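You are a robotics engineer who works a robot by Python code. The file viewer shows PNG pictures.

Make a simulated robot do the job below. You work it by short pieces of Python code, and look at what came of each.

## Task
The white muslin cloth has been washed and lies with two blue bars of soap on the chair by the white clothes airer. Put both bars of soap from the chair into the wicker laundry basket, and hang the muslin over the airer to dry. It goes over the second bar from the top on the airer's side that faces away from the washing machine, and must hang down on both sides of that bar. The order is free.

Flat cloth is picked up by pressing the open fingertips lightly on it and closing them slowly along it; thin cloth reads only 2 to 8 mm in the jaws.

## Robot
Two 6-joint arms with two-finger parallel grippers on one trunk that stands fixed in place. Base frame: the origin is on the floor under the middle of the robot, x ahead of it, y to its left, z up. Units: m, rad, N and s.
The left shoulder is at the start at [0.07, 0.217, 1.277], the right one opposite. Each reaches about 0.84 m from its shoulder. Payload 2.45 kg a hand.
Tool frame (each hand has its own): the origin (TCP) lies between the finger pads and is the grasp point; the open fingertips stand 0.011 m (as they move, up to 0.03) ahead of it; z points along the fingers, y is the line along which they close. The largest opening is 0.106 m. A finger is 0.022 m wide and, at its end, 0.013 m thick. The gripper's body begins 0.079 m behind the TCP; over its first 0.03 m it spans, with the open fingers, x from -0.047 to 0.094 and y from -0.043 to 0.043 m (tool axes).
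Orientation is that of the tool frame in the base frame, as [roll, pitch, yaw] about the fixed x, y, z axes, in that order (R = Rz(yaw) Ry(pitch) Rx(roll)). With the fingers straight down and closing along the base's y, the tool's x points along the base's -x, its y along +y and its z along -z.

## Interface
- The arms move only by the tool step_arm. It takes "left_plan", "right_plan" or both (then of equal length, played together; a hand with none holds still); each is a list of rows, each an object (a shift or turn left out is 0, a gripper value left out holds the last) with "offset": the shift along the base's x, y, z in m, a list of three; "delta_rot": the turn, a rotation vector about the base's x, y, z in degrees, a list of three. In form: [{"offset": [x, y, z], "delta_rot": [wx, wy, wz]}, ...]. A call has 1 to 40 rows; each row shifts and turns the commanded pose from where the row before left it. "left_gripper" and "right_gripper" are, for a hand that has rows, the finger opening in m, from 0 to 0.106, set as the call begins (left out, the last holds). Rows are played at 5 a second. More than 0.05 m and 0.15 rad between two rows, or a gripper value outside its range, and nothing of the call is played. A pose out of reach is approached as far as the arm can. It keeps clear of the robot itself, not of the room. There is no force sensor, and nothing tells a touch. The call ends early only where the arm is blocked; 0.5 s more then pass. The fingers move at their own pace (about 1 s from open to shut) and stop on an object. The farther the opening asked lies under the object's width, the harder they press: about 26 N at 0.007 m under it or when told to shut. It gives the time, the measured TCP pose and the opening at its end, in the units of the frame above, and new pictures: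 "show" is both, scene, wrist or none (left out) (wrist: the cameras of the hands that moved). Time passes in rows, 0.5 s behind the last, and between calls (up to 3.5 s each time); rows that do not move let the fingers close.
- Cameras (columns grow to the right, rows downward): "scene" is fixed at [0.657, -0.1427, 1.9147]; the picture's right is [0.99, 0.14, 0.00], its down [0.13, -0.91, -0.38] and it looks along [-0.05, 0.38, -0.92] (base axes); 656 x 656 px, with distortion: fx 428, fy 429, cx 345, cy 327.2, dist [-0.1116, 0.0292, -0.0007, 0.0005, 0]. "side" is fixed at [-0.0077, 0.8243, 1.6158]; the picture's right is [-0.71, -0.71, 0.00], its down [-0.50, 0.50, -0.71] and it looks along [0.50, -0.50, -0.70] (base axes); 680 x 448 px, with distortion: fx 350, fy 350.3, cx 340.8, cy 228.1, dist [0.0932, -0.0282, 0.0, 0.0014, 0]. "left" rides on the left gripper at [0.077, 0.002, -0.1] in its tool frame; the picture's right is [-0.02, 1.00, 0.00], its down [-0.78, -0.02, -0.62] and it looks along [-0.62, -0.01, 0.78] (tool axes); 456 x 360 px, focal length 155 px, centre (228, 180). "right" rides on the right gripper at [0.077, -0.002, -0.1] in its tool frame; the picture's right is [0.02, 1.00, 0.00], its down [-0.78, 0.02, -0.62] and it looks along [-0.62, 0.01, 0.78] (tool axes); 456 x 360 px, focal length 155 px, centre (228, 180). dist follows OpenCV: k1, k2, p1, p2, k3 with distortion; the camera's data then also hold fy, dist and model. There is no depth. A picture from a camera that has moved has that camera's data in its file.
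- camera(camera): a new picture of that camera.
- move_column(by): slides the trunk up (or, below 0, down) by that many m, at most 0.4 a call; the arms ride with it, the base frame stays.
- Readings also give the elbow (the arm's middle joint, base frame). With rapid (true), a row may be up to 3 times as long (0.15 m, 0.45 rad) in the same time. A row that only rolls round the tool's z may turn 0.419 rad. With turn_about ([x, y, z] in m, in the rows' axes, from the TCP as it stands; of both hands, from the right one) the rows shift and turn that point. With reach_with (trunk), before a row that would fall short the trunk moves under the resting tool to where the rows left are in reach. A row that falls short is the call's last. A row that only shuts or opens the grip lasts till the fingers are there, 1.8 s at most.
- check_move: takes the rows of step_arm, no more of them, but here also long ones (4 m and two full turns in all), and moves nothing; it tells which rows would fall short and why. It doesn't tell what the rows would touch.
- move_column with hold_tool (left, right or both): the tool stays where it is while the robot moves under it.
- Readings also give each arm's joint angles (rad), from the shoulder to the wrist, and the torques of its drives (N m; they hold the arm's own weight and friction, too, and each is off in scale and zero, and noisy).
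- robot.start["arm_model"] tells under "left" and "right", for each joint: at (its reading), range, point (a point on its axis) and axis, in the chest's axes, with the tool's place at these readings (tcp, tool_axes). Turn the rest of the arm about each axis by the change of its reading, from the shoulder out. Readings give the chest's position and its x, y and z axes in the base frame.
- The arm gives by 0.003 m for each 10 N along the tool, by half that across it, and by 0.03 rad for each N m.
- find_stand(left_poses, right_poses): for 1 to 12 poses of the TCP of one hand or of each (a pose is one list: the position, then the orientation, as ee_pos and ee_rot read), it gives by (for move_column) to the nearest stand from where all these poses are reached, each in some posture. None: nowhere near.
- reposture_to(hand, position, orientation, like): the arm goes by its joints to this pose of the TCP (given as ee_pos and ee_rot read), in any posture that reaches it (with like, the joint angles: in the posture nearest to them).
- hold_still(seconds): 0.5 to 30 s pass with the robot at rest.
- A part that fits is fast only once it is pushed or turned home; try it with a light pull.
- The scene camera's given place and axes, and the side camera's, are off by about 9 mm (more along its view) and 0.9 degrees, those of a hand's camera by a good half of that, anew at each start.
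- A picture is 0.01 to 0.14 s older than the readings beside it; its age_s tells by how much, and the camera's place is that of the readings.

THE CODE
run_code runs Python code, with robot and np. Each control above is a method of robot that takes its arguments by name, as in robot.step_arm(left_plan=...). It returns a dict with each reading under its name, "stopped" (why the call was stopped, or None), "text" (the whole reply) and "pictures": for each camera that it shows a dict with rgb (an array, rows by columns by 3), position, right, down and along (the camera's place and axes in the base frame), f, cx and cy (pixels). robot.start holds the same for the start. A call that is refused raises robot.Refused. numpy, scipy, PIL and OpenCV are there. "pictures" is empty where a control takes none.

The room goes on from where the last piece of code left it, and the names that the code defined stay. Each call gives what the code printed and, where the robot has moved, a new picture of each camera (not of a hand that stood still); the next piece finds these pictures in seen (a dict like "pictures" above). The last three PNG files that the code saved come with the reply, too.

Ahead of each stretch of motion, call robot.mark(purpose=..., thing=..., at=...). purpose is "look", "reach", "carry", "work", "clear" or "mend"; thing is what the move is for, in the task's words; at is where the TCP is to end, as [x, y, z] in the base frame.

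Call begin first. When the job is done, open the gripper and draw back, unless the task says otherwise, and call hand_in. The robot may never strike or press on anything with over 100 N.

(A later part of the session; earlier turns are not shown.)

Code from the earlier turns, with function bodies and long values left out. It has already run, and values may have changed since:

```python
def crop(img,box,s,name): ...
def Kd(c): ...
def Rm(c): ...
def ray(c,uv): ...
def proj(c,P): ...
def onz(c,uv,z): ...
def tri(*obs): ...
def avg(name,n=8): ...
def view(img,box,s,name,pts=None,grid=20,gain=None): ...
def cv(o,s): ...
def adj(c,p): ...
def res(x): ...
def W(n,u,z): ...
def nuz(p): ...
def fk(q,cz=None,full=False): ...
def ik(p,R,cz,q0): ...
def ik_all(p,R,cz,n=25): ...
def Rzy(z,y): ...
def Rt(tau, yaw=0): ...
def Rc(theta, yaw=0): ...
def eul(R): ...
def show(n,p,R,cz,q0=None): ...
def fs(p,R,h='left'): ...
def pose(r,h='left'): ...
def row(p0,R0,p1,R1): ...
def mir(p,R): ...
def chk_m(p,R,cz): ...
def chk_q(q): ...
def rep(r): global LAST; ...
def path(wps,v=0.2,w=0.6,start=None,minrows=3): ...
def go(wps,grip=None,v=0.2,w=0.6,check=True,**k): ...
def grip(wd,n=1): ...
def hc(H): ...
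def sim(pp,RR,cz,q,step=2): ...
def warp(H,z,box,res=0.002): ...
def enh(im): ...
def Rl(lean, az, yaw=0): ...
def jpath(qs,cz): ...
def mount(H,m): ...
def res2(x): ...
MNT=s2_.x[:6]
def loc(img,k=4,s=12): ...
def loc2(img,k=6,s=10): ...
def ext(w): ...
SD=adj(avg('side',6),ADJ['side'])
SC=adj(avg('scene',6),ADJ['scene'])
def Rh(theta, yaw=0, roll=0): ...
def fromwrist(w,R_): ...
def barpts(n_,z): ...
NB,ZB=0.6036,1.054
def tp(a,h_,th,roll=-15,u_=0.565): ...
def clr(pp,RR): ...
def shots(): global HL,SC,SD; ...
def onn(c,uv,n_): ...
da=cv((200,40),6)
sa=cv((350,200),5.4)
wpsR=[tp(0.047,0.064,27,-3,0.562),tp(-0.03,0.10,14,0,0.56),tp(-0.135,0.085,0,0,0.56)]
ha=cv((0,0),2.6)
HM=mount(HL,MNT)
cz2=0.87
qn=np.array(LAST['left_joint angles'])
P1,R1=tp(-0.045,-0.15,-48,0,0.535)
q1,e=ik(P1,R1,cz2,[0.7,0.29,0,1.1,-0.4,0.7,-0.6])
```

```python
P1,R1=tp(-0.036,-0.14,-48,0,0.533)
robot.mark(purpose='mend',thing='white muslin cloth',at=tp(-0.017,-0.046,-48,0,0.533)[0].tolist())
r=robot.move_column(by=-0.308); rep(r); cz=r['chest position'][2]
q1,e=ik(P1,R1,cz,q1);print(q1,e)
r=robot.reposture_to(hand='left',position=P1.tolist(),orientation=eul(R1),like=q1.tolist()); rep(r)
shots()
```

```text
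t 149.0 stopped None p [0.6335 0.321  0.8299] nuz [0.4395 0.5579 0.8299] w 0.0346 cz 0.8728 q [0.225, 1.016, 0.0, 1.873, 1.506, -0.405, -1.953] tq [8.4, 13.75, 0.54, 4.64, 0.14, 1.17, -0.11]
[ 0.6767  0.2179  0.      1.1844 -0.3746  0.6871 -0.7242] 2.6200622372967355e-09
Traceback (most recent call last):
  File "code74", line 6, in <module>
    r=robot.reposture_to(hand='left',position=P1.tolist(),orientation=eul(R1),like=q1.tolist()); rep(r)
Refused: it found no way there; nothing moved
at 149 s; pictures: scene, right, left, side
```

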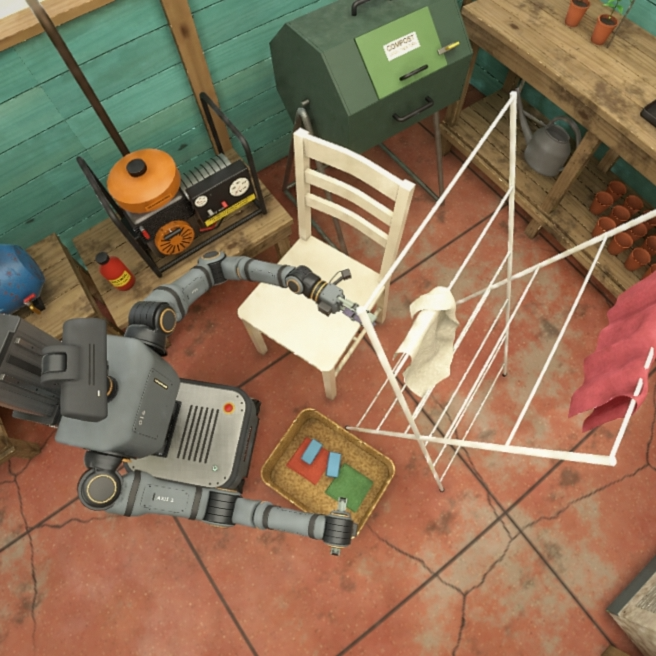

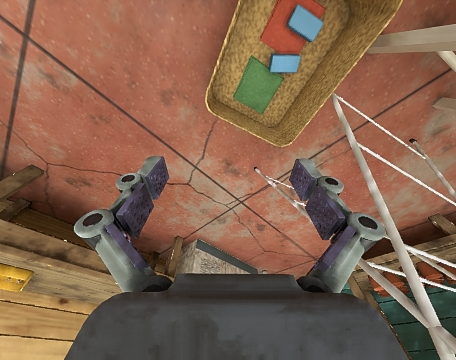

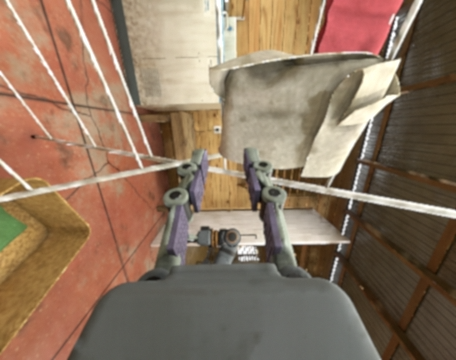

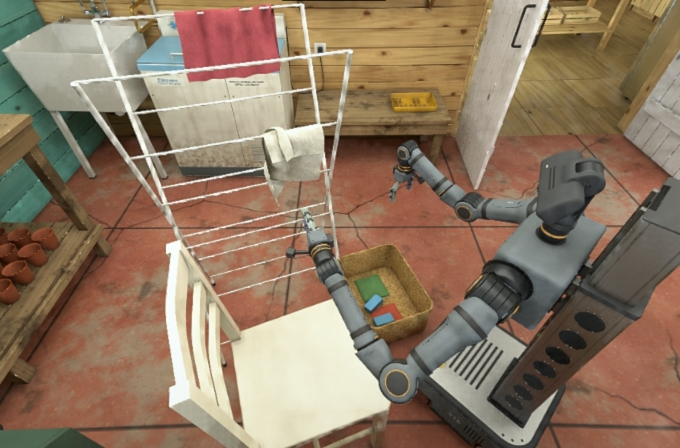

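```python
HLo=HM; shots(); HM2=mount(HL,MNT)
view(HL['rgb'],(190,30,420,200),5,'a.png')
qn=np.array(LAST['left_joint angles'])
p0_,R0_=pose(LAST); pf,Rf=fk(qn,cz); dp=p0_-pf
ss=np.linspace(0,1,9)[1:]
wpsJ=[(fk(qn+(q1-qn)*s,cz)[0]+dp*(1-s),fk(qn+(q1-qn)*s,cz)[1]) for s in ss]
rows,pp,RR=path(wpsJ,v=0.1,w=0.35); print(len(rows)); sim(pp,RR,cz,qn,2)
Pg,Rg=tp(-0.017,-0.046,-48,0,0.533); Pp,Rp=tp(-0.04,-0.145,-48,0,0.533)
print(robot.check_move(left_plan=rows)['text'])
print(robot.check_move(left_plan=rows+[row(P1,R1,Pg,Rg),row(Pg,Rg,Pp,Rp)])['text'])
```

```text
22
0 [0.439 0.558 0.83 ] [ 0.23  1.    0.    1.87  1.5  -0.42 -1.96] 0.0 elb [-0.07  0.48  0.72] wr [0.222 0.558 0.831]
2 [0.442 0.575 0.837] [ 0.25  0.97  0.    1.84  1.45 -0.37 -1.93] 0.0 elb [-0.07  0.48  0.72] wr [0.225 0.563 0.826]
4 [0.444 0.605 0.849] [ 0.28  0.91  0.    1.79  1.31 -0.28 -1.84] 0.0 elb [-0.06  0.47  0.71] wr [0.232 0.571 0.819]
6 [0.445 0.631 0.86 ] [ 0.32  0.85  0.    1.73  1.19 -0.19 -1.78] 0.0 elb [-0.04  0.47  0.7 ] wr [0.24  0.579 0.81 ]
8 [0.445 0.653 0.872] [ 0.36  0.78  0.    1.67  1.09 -0.09 -1.73] 0.0 elb [-0.02  0.46  0.69] wr [0.252 0.586 0.799]
10 [0.447 0.667 0.882] [ 0.41  0.69  0.    1.6   0.53  0.03 -1.24] 0.0 elb [-0.    0.45  0.67] wr [0.268 0.589 0.787]
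12 [0.454 0.67  0.891] [ 0.46  0.6   0.    1.5   0.47  0.18 -1.26] 0.0 elb [0.03 0.44 0.67] wr [0.291 0.59  0.772]
14 [0.473 0.649 0.896] [ 0.53  0.48  0.    1.41  0.22  0.33 -1.1 ] 0.0 elb [0.06 0.42 0.66] wr [0.322 0.581 0.756]
16 [0.497 0.617 0.898] [ 0.58  0.38  0.    1.33  0.    0.46 -0.97] 0.0 elb [0.09 0.4  0.66] wr [0.35  0.568 0.745]
18 [0.518 0.584 0.897] [ 0.62  0.31  0.    1.26 -0.16  0.56 -0.86] 0.0 elb [0.11 0.39 0.66] wr [0.373 0.555 0.738]
20 [0.538 0.551 0.895] [ 0.66  0.25  0.    1.21 -0.31  0.64 -0.76] 0.0 elb [0.12 0.38 0.66] wr [0.393 0.541 0.734]
22 [0.549 0.533 0.893] [ 0.68  0.22  0.    1.18 -0.37  0.69 -0.72] 0.0 elb [0.13 0.37 0.67] wr [0.404 0.533 0.732]
every row is in reach
every row is in reach
at 149 s; pictures: scene, side, b.png, c.png, a.png
```

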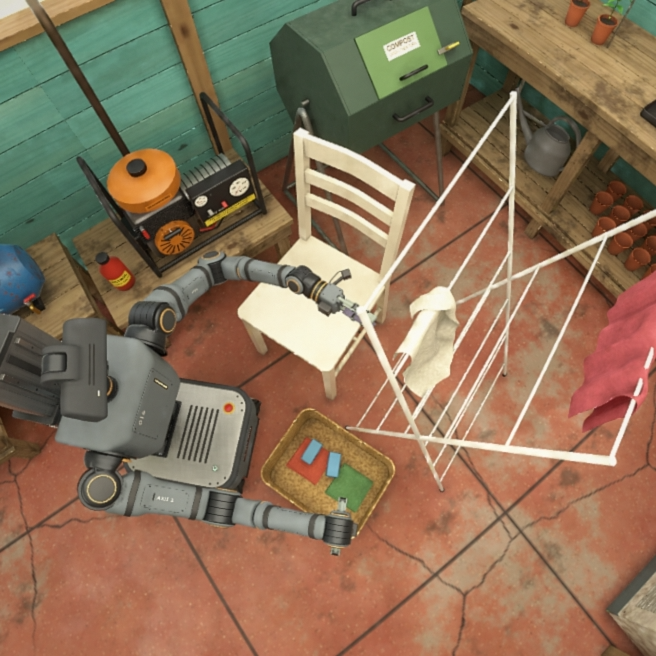

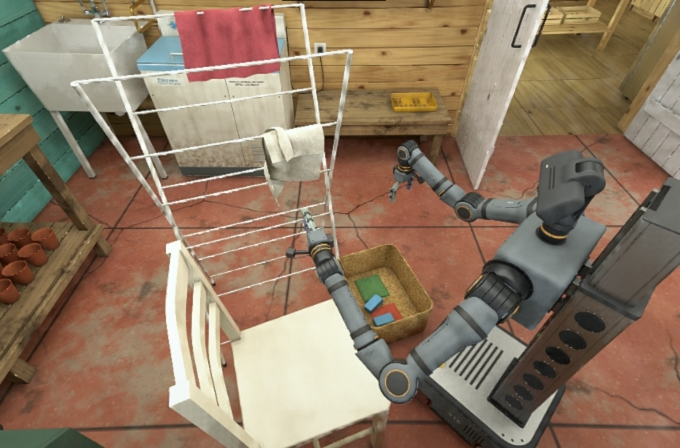

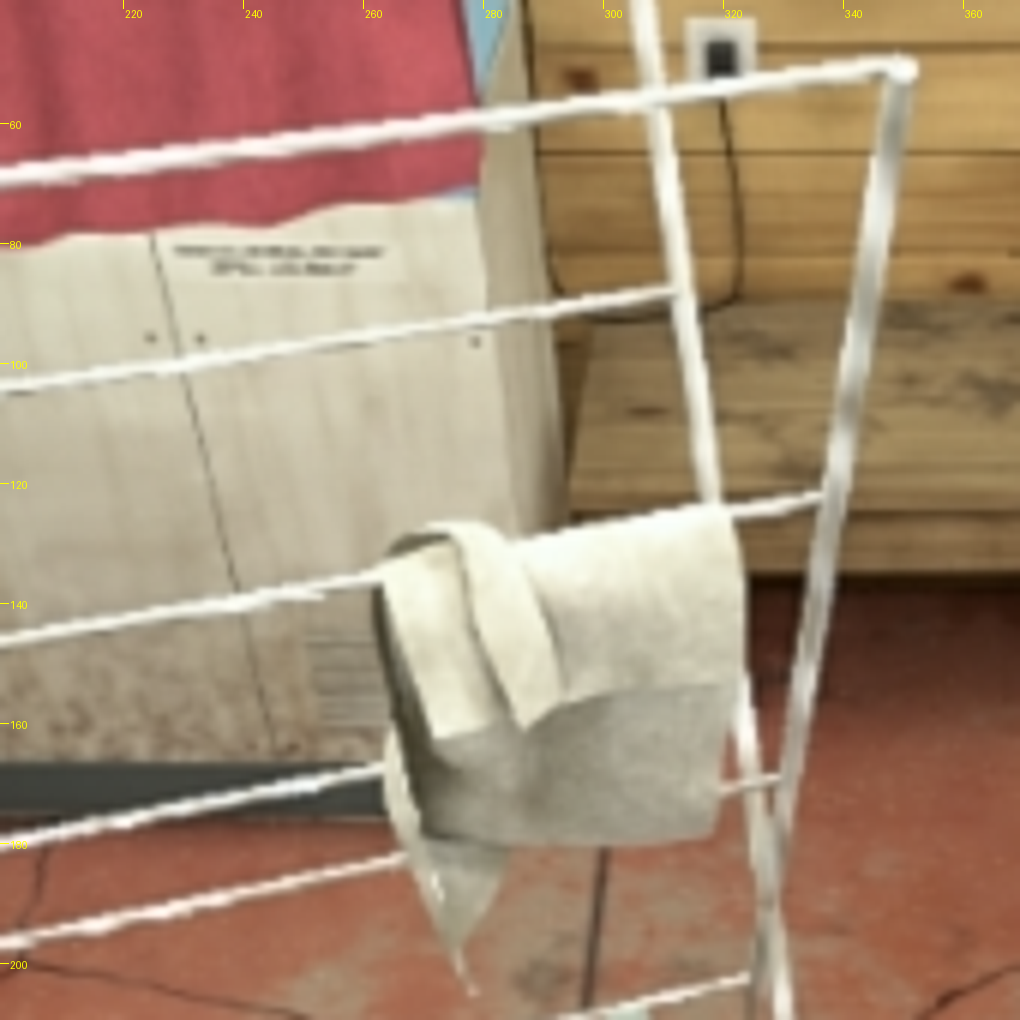

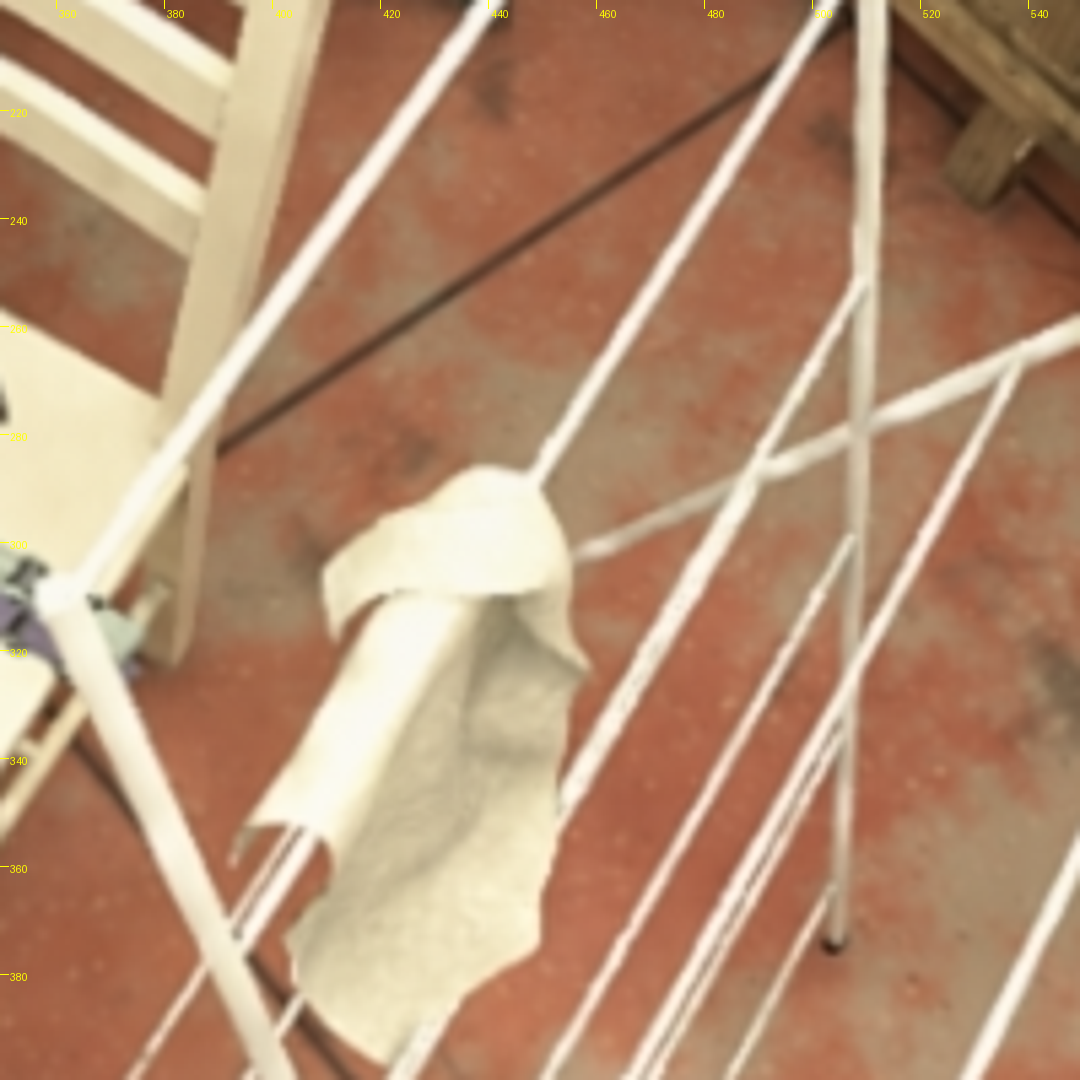

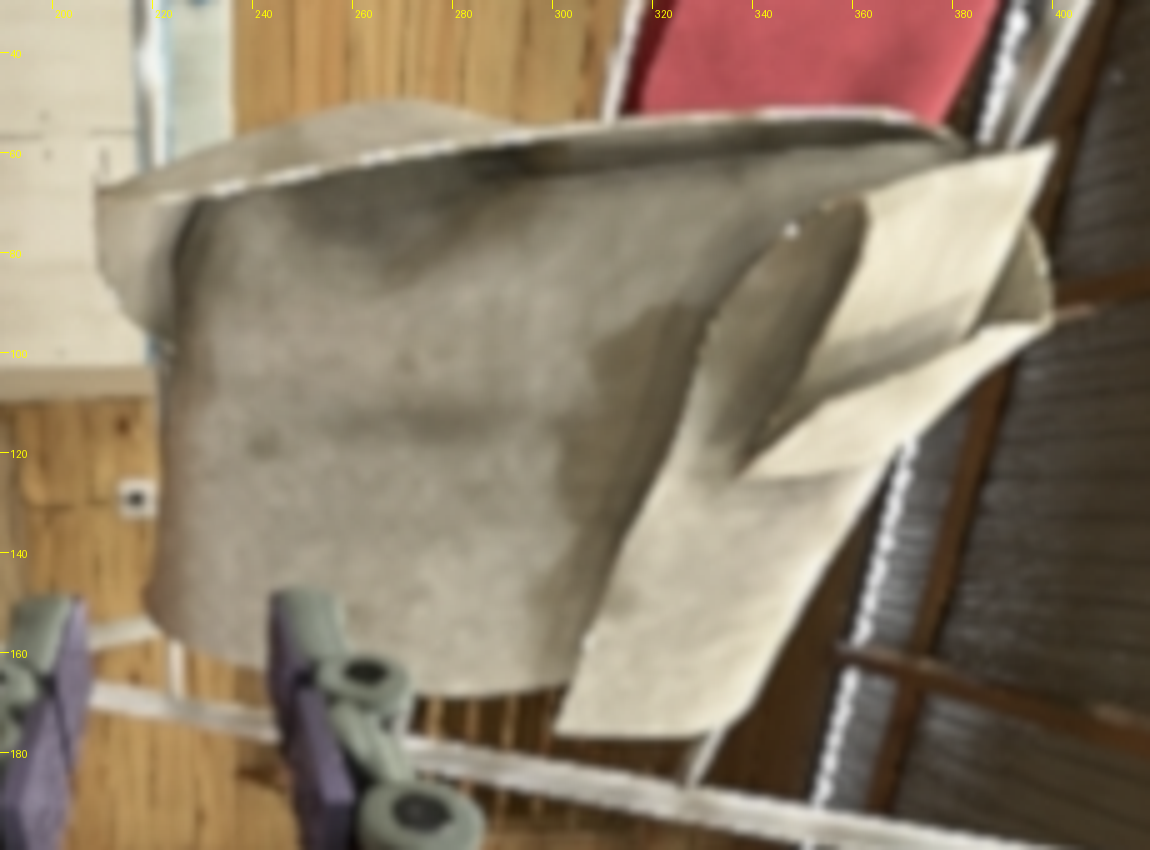

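```python
h2=cv((190,30),5)
poly=np.array([(555,735),(590,630),(625,540),(670,460),(695,380),(710,320),(760,250)],float)
tt=np.linspace(0,len(poly)-1,200);pl=np.c_[np.interp(tt,range(len(poly)),poly[:,0]),np.interp(tt,range(len(poly)),poly[:,1])]
for p1_ in [(305,290),(332,345),(342,365),(352,388),(365,425),(372,466)]:
    best=min((tri((HLo,ha(*p1_)),(HM2,h2(*p2_))) for p2_ in pl),key=lambda x:x[1][0]); print(nuz(best[0]),best[1])
print('strip tip',nuz(tri((HLo,ha(297,303)),(HM2,h2(737,475)))[0]))
r=go(wpsJ,grip=0.058,v=0.1,w=0.35)
shots()
```

```text
[0.5778 0.5756 0.9794] [0.0001, 0.0001]
[0.5801 0.5427 0.9796] [0.0002, 0.0002]
[0.5828 0.5286 0.9787] [0.0, 0.0]
[0.5836 0.5119 0.9782] [0.0, 0.0]
[0.5824 0.4832 0.9769] [0.0002, 0.0002]
[0.5756 0.4517 0.9734] [0.0, 0.0]
strip tip [0.5549 0.5663 0.9854]
22 rows; err [0.0016 0.0016 0.0002]
t 154.6 stopped None p [0.7239 0.254  0.8934] nuz [0.5497 0.5352 0.8934] w 0.0574 cz 0.8729 q [0.675, 0.222, 0.0, 1.196, -0.372, 0.681, -0.73] tq [14.67, 3.31, 0.18, 9.24, 0.35, 0.58, -0.05]
at 155 s; pictures: scene, left, side, b.png, c.png, a.png
```

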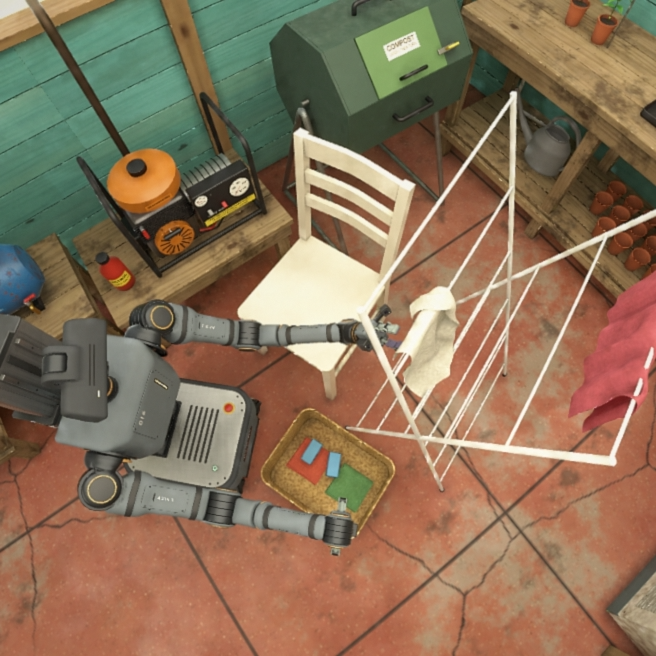

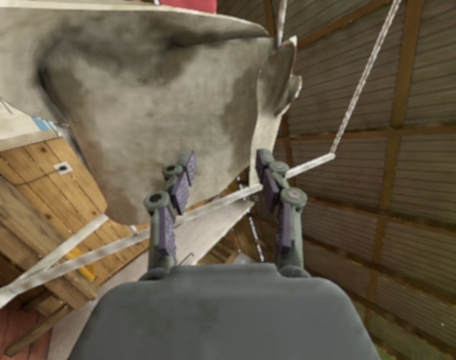

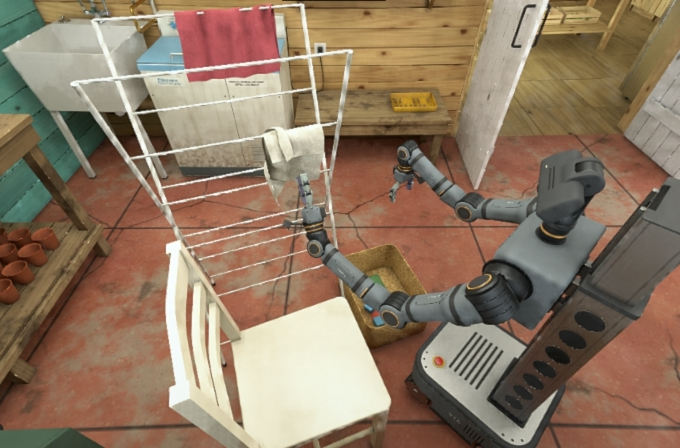

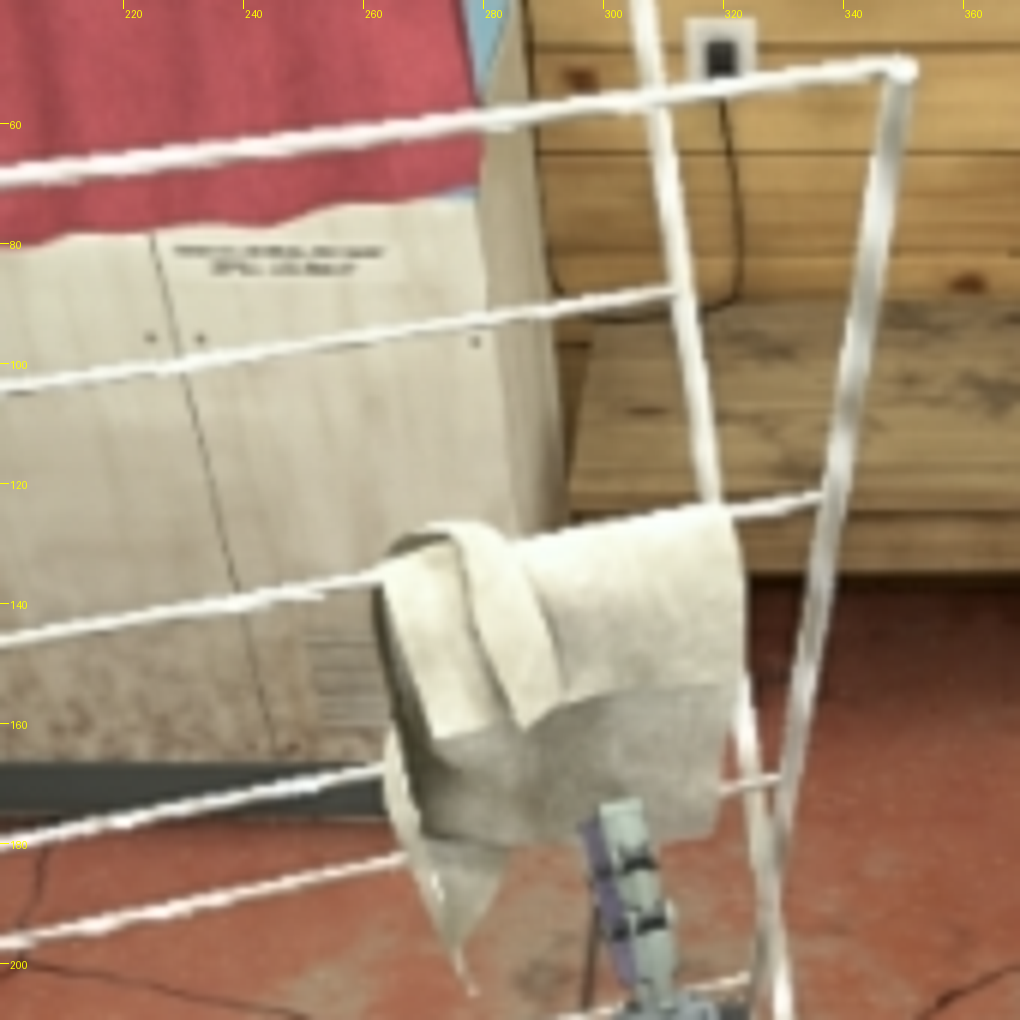

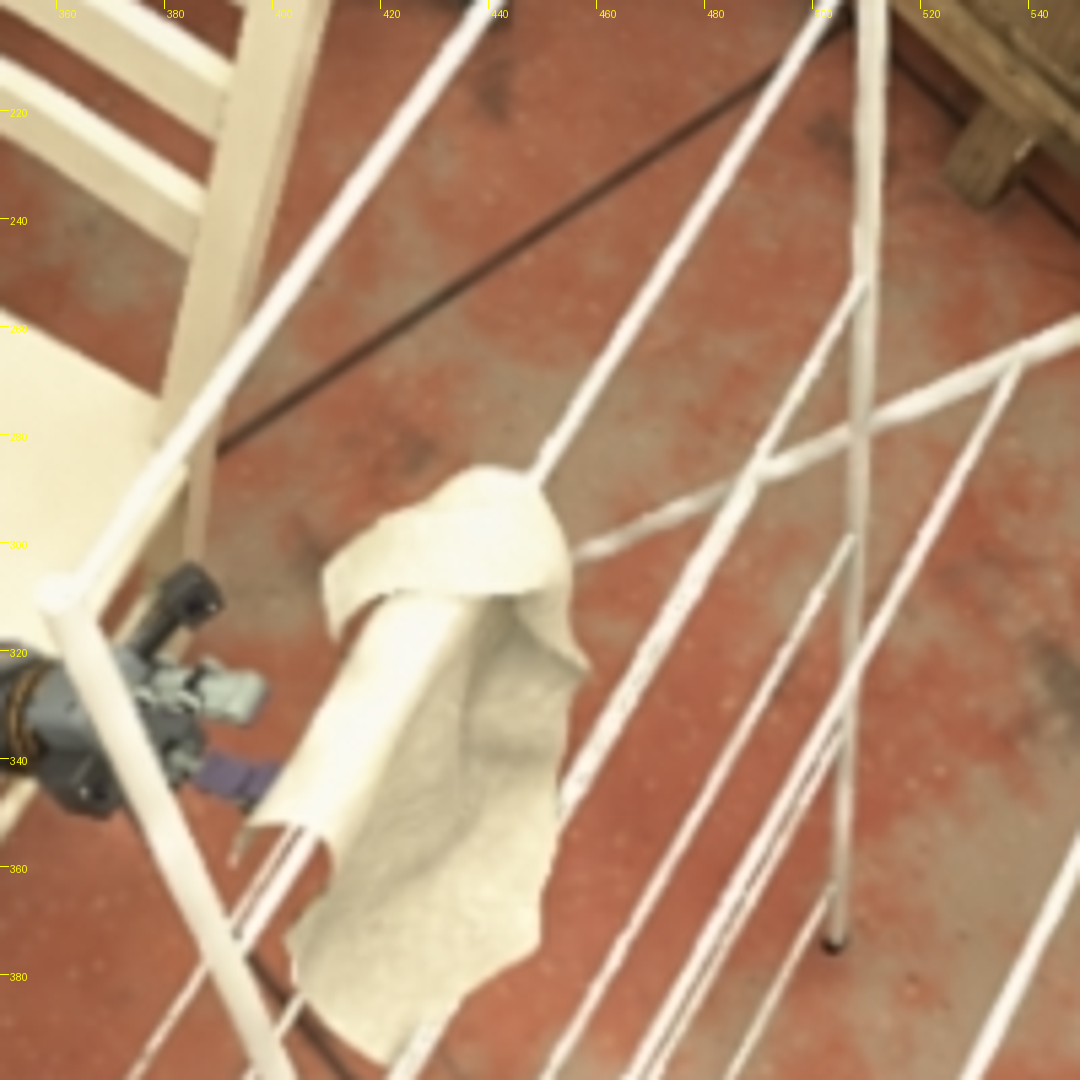

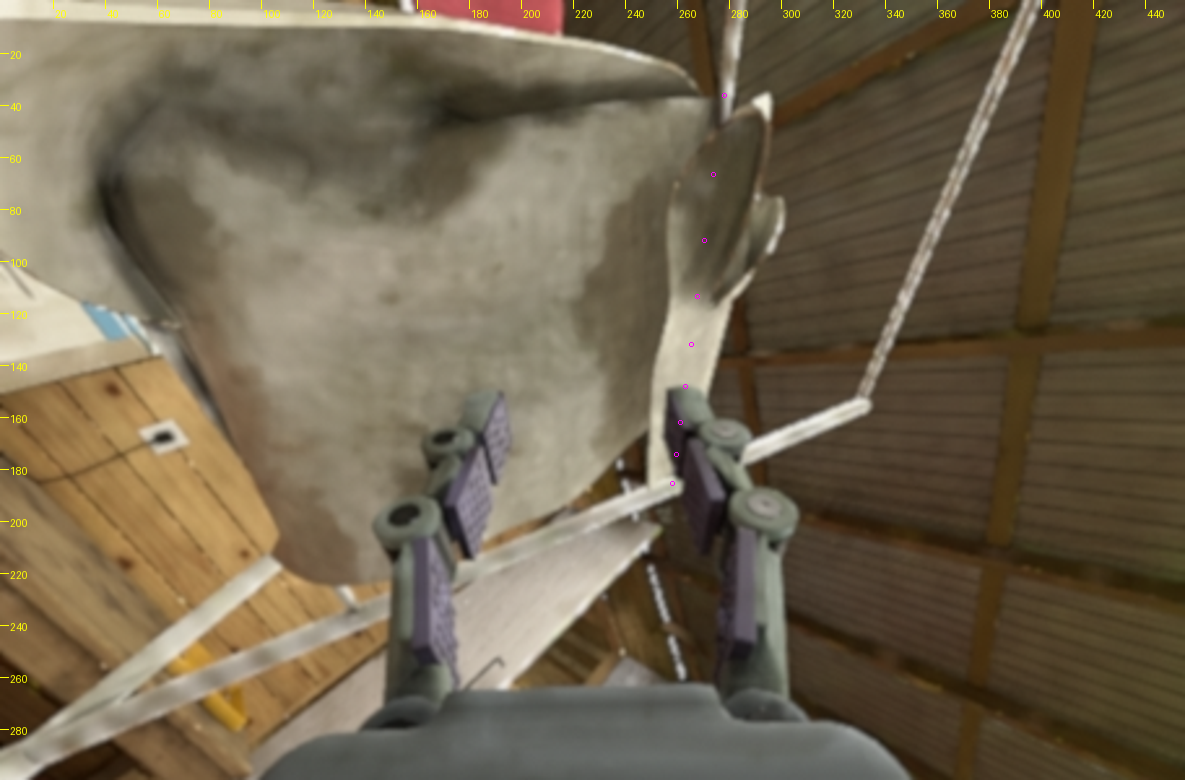

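```python
Pg,Rg=tp(-0.0205,-0.046,-48,0,0.532)
robot.mark(purpose='mend',thing='white muslin cloth',at=Pg.tolist())
r=go([(Pg,Rg)],v=0.06)
shots()
```

```text
10 rows; err [ 0.0001 -0.0005 -0.0013]
t 157.0 stopped None p [0.736  0.2444 0.9859] nuz [0.5647 0.5316 0.9859] w 0.0574 cz 0.8729 q [0.834, 0.208, 0.0, 1.229, -0.56, 0.527, -0.525] tq [15.3, 3.52, -0.08, 9.51, 0.34, 0.36, 0.0]
at 157 s; pictures: scene, left, side, b.png, c.png, a.png
```

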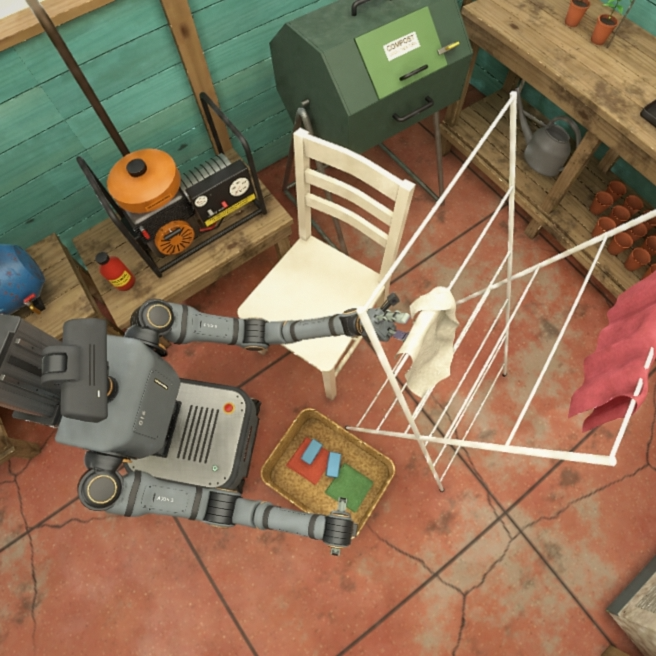

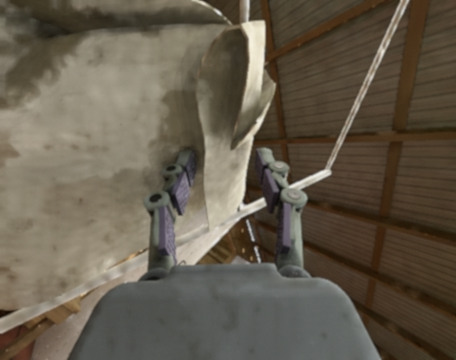

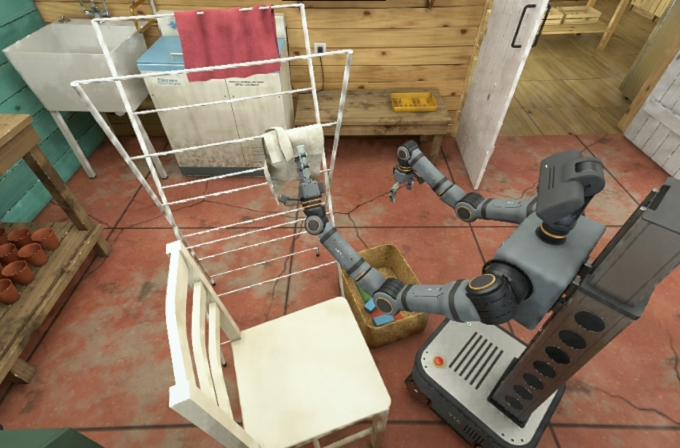

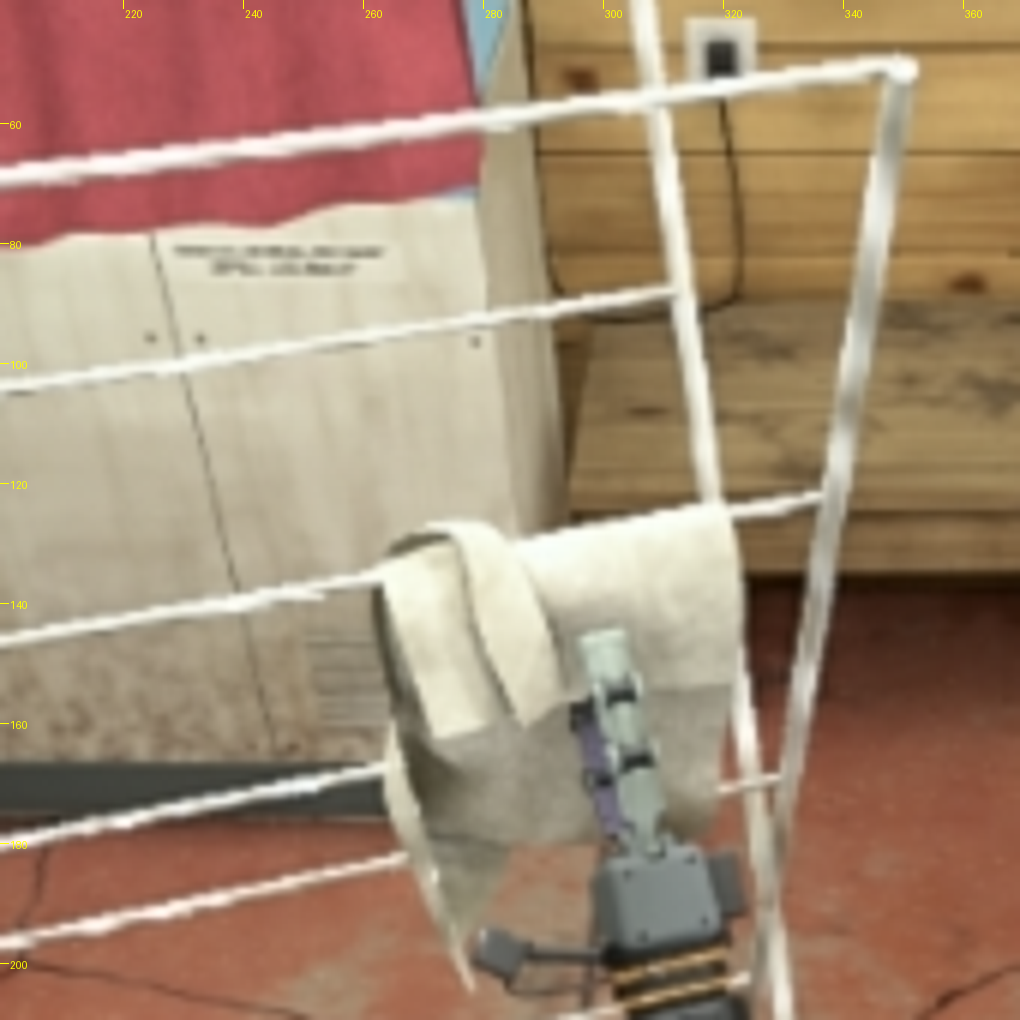

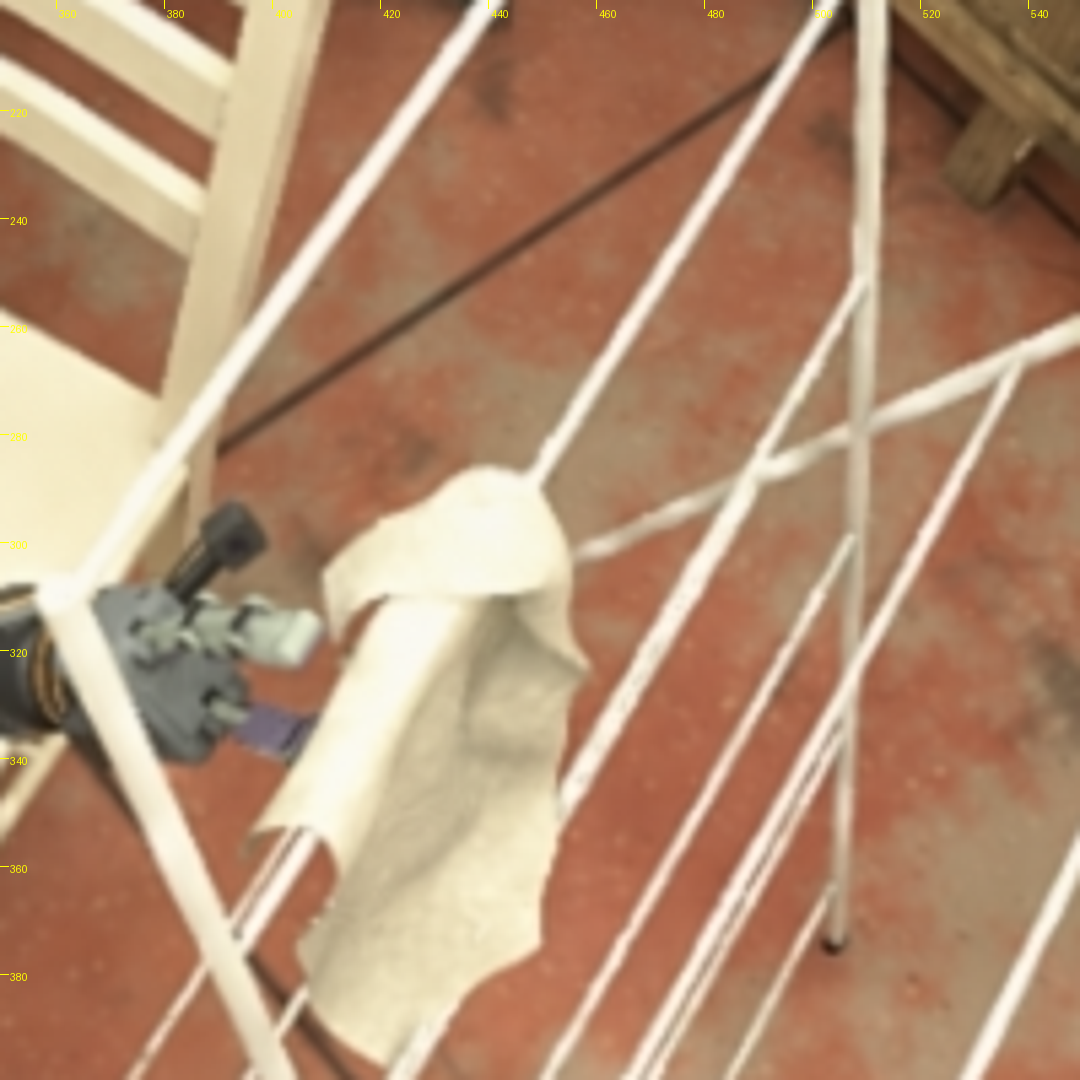

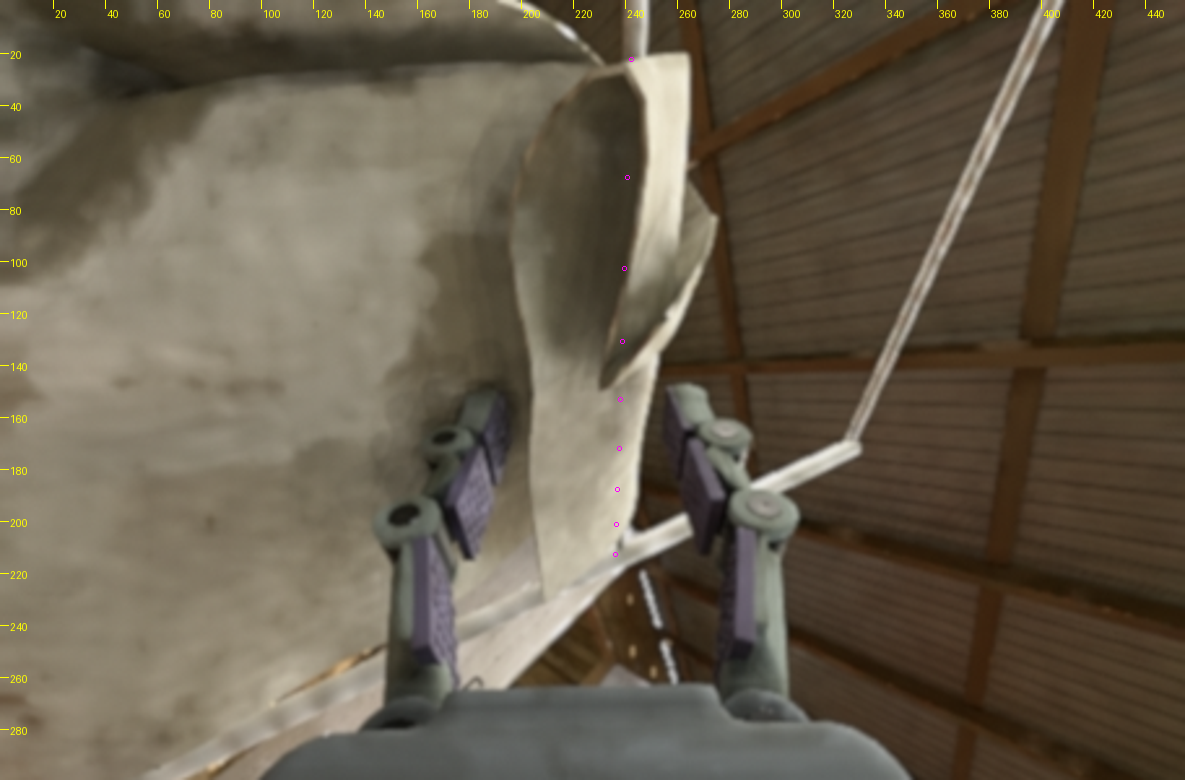

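```python
shots()
print(nuz(pose(LAST)[0]))
```

```text
[0.5647 0.5316 0.9859]
at 157 s; pictures: b.png, c.png, a.png
```

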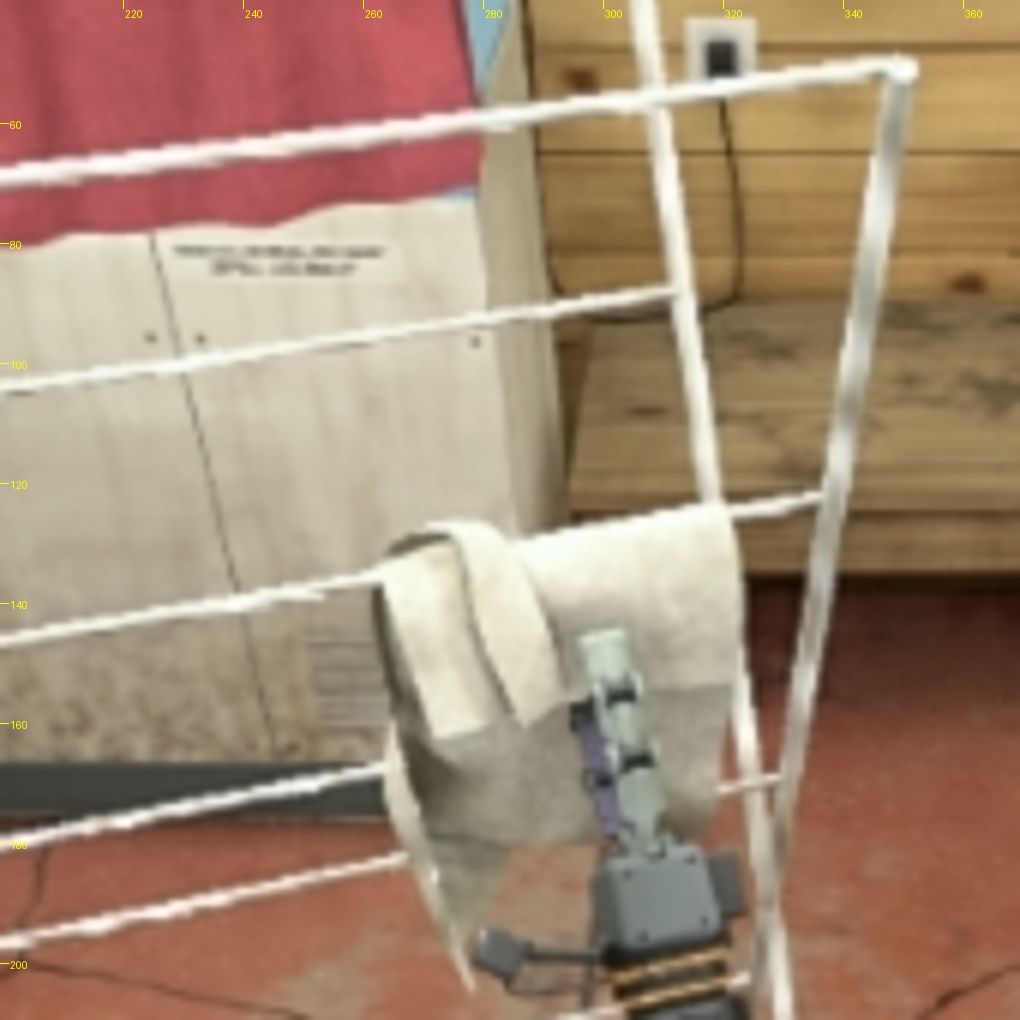

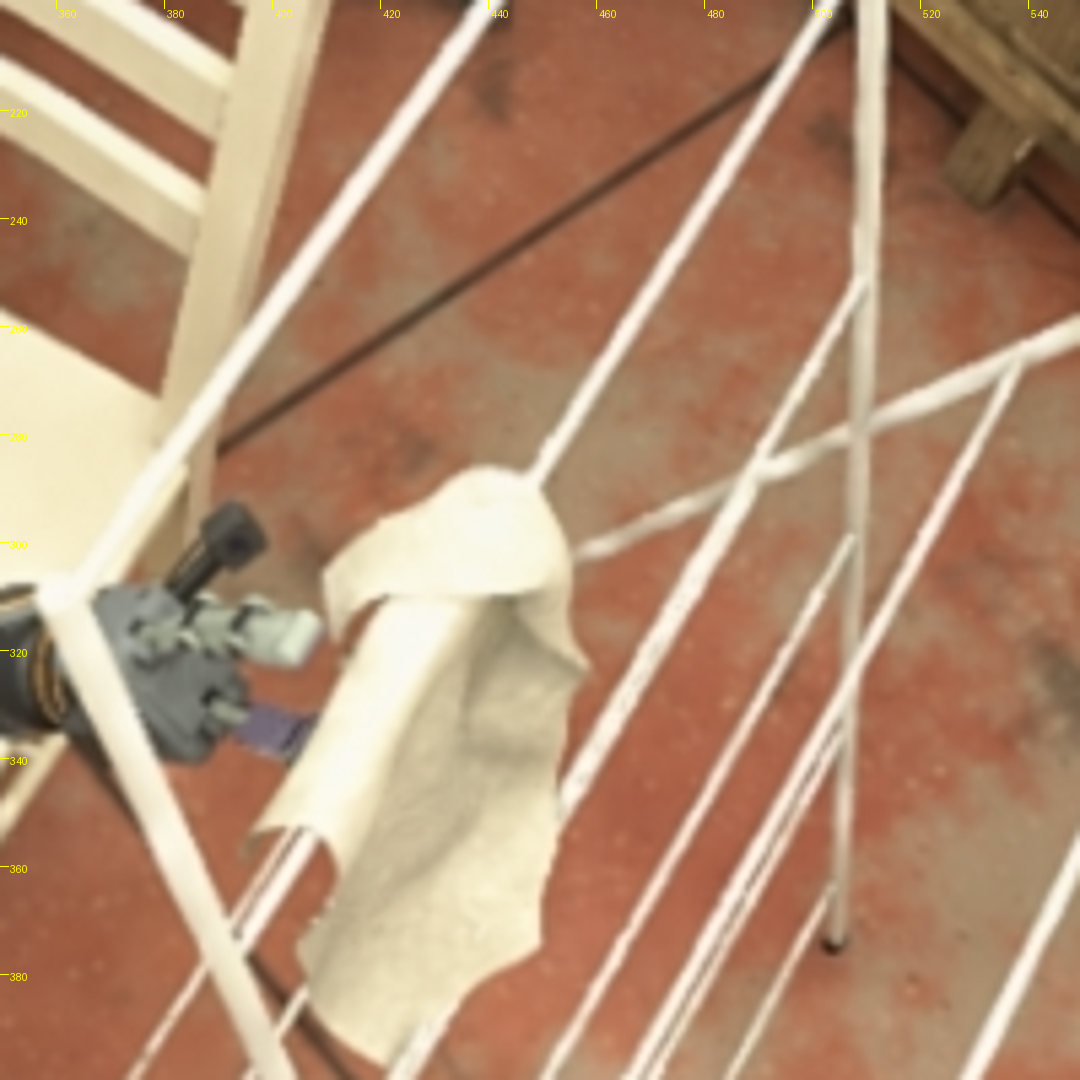

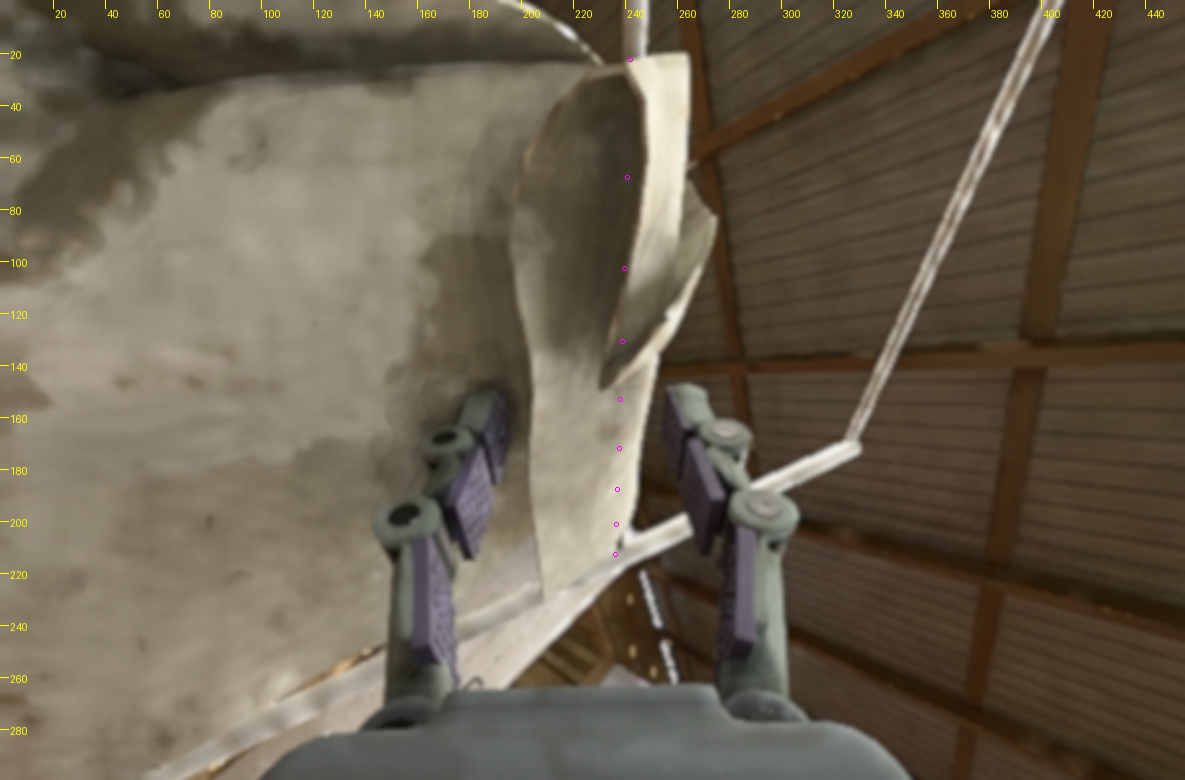

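```python
pe=tp(-0.04,-0.14,-48,0,0.532)[0]
robot.mark(purpose='mend',thing='white muslin cloth',at=[float(x) for x in pe])
grip(0.0,4)
shots()
```

```text
t 158.7 stopped None p [0.7358 0.2446 0.9859] nuz [0.5644 0.5317 0.9859] w 0.0028 cz 0.8729 q [0.833, 0.209, 0.0, 1.232, -0.562, 0.525, -0.52] tq [15.39, 3.08, -0.02, 8.6, 0.36, 0.35, -0.09]
at 159 s; pictures: scene, left, side, b.png, c.png, a.png
```

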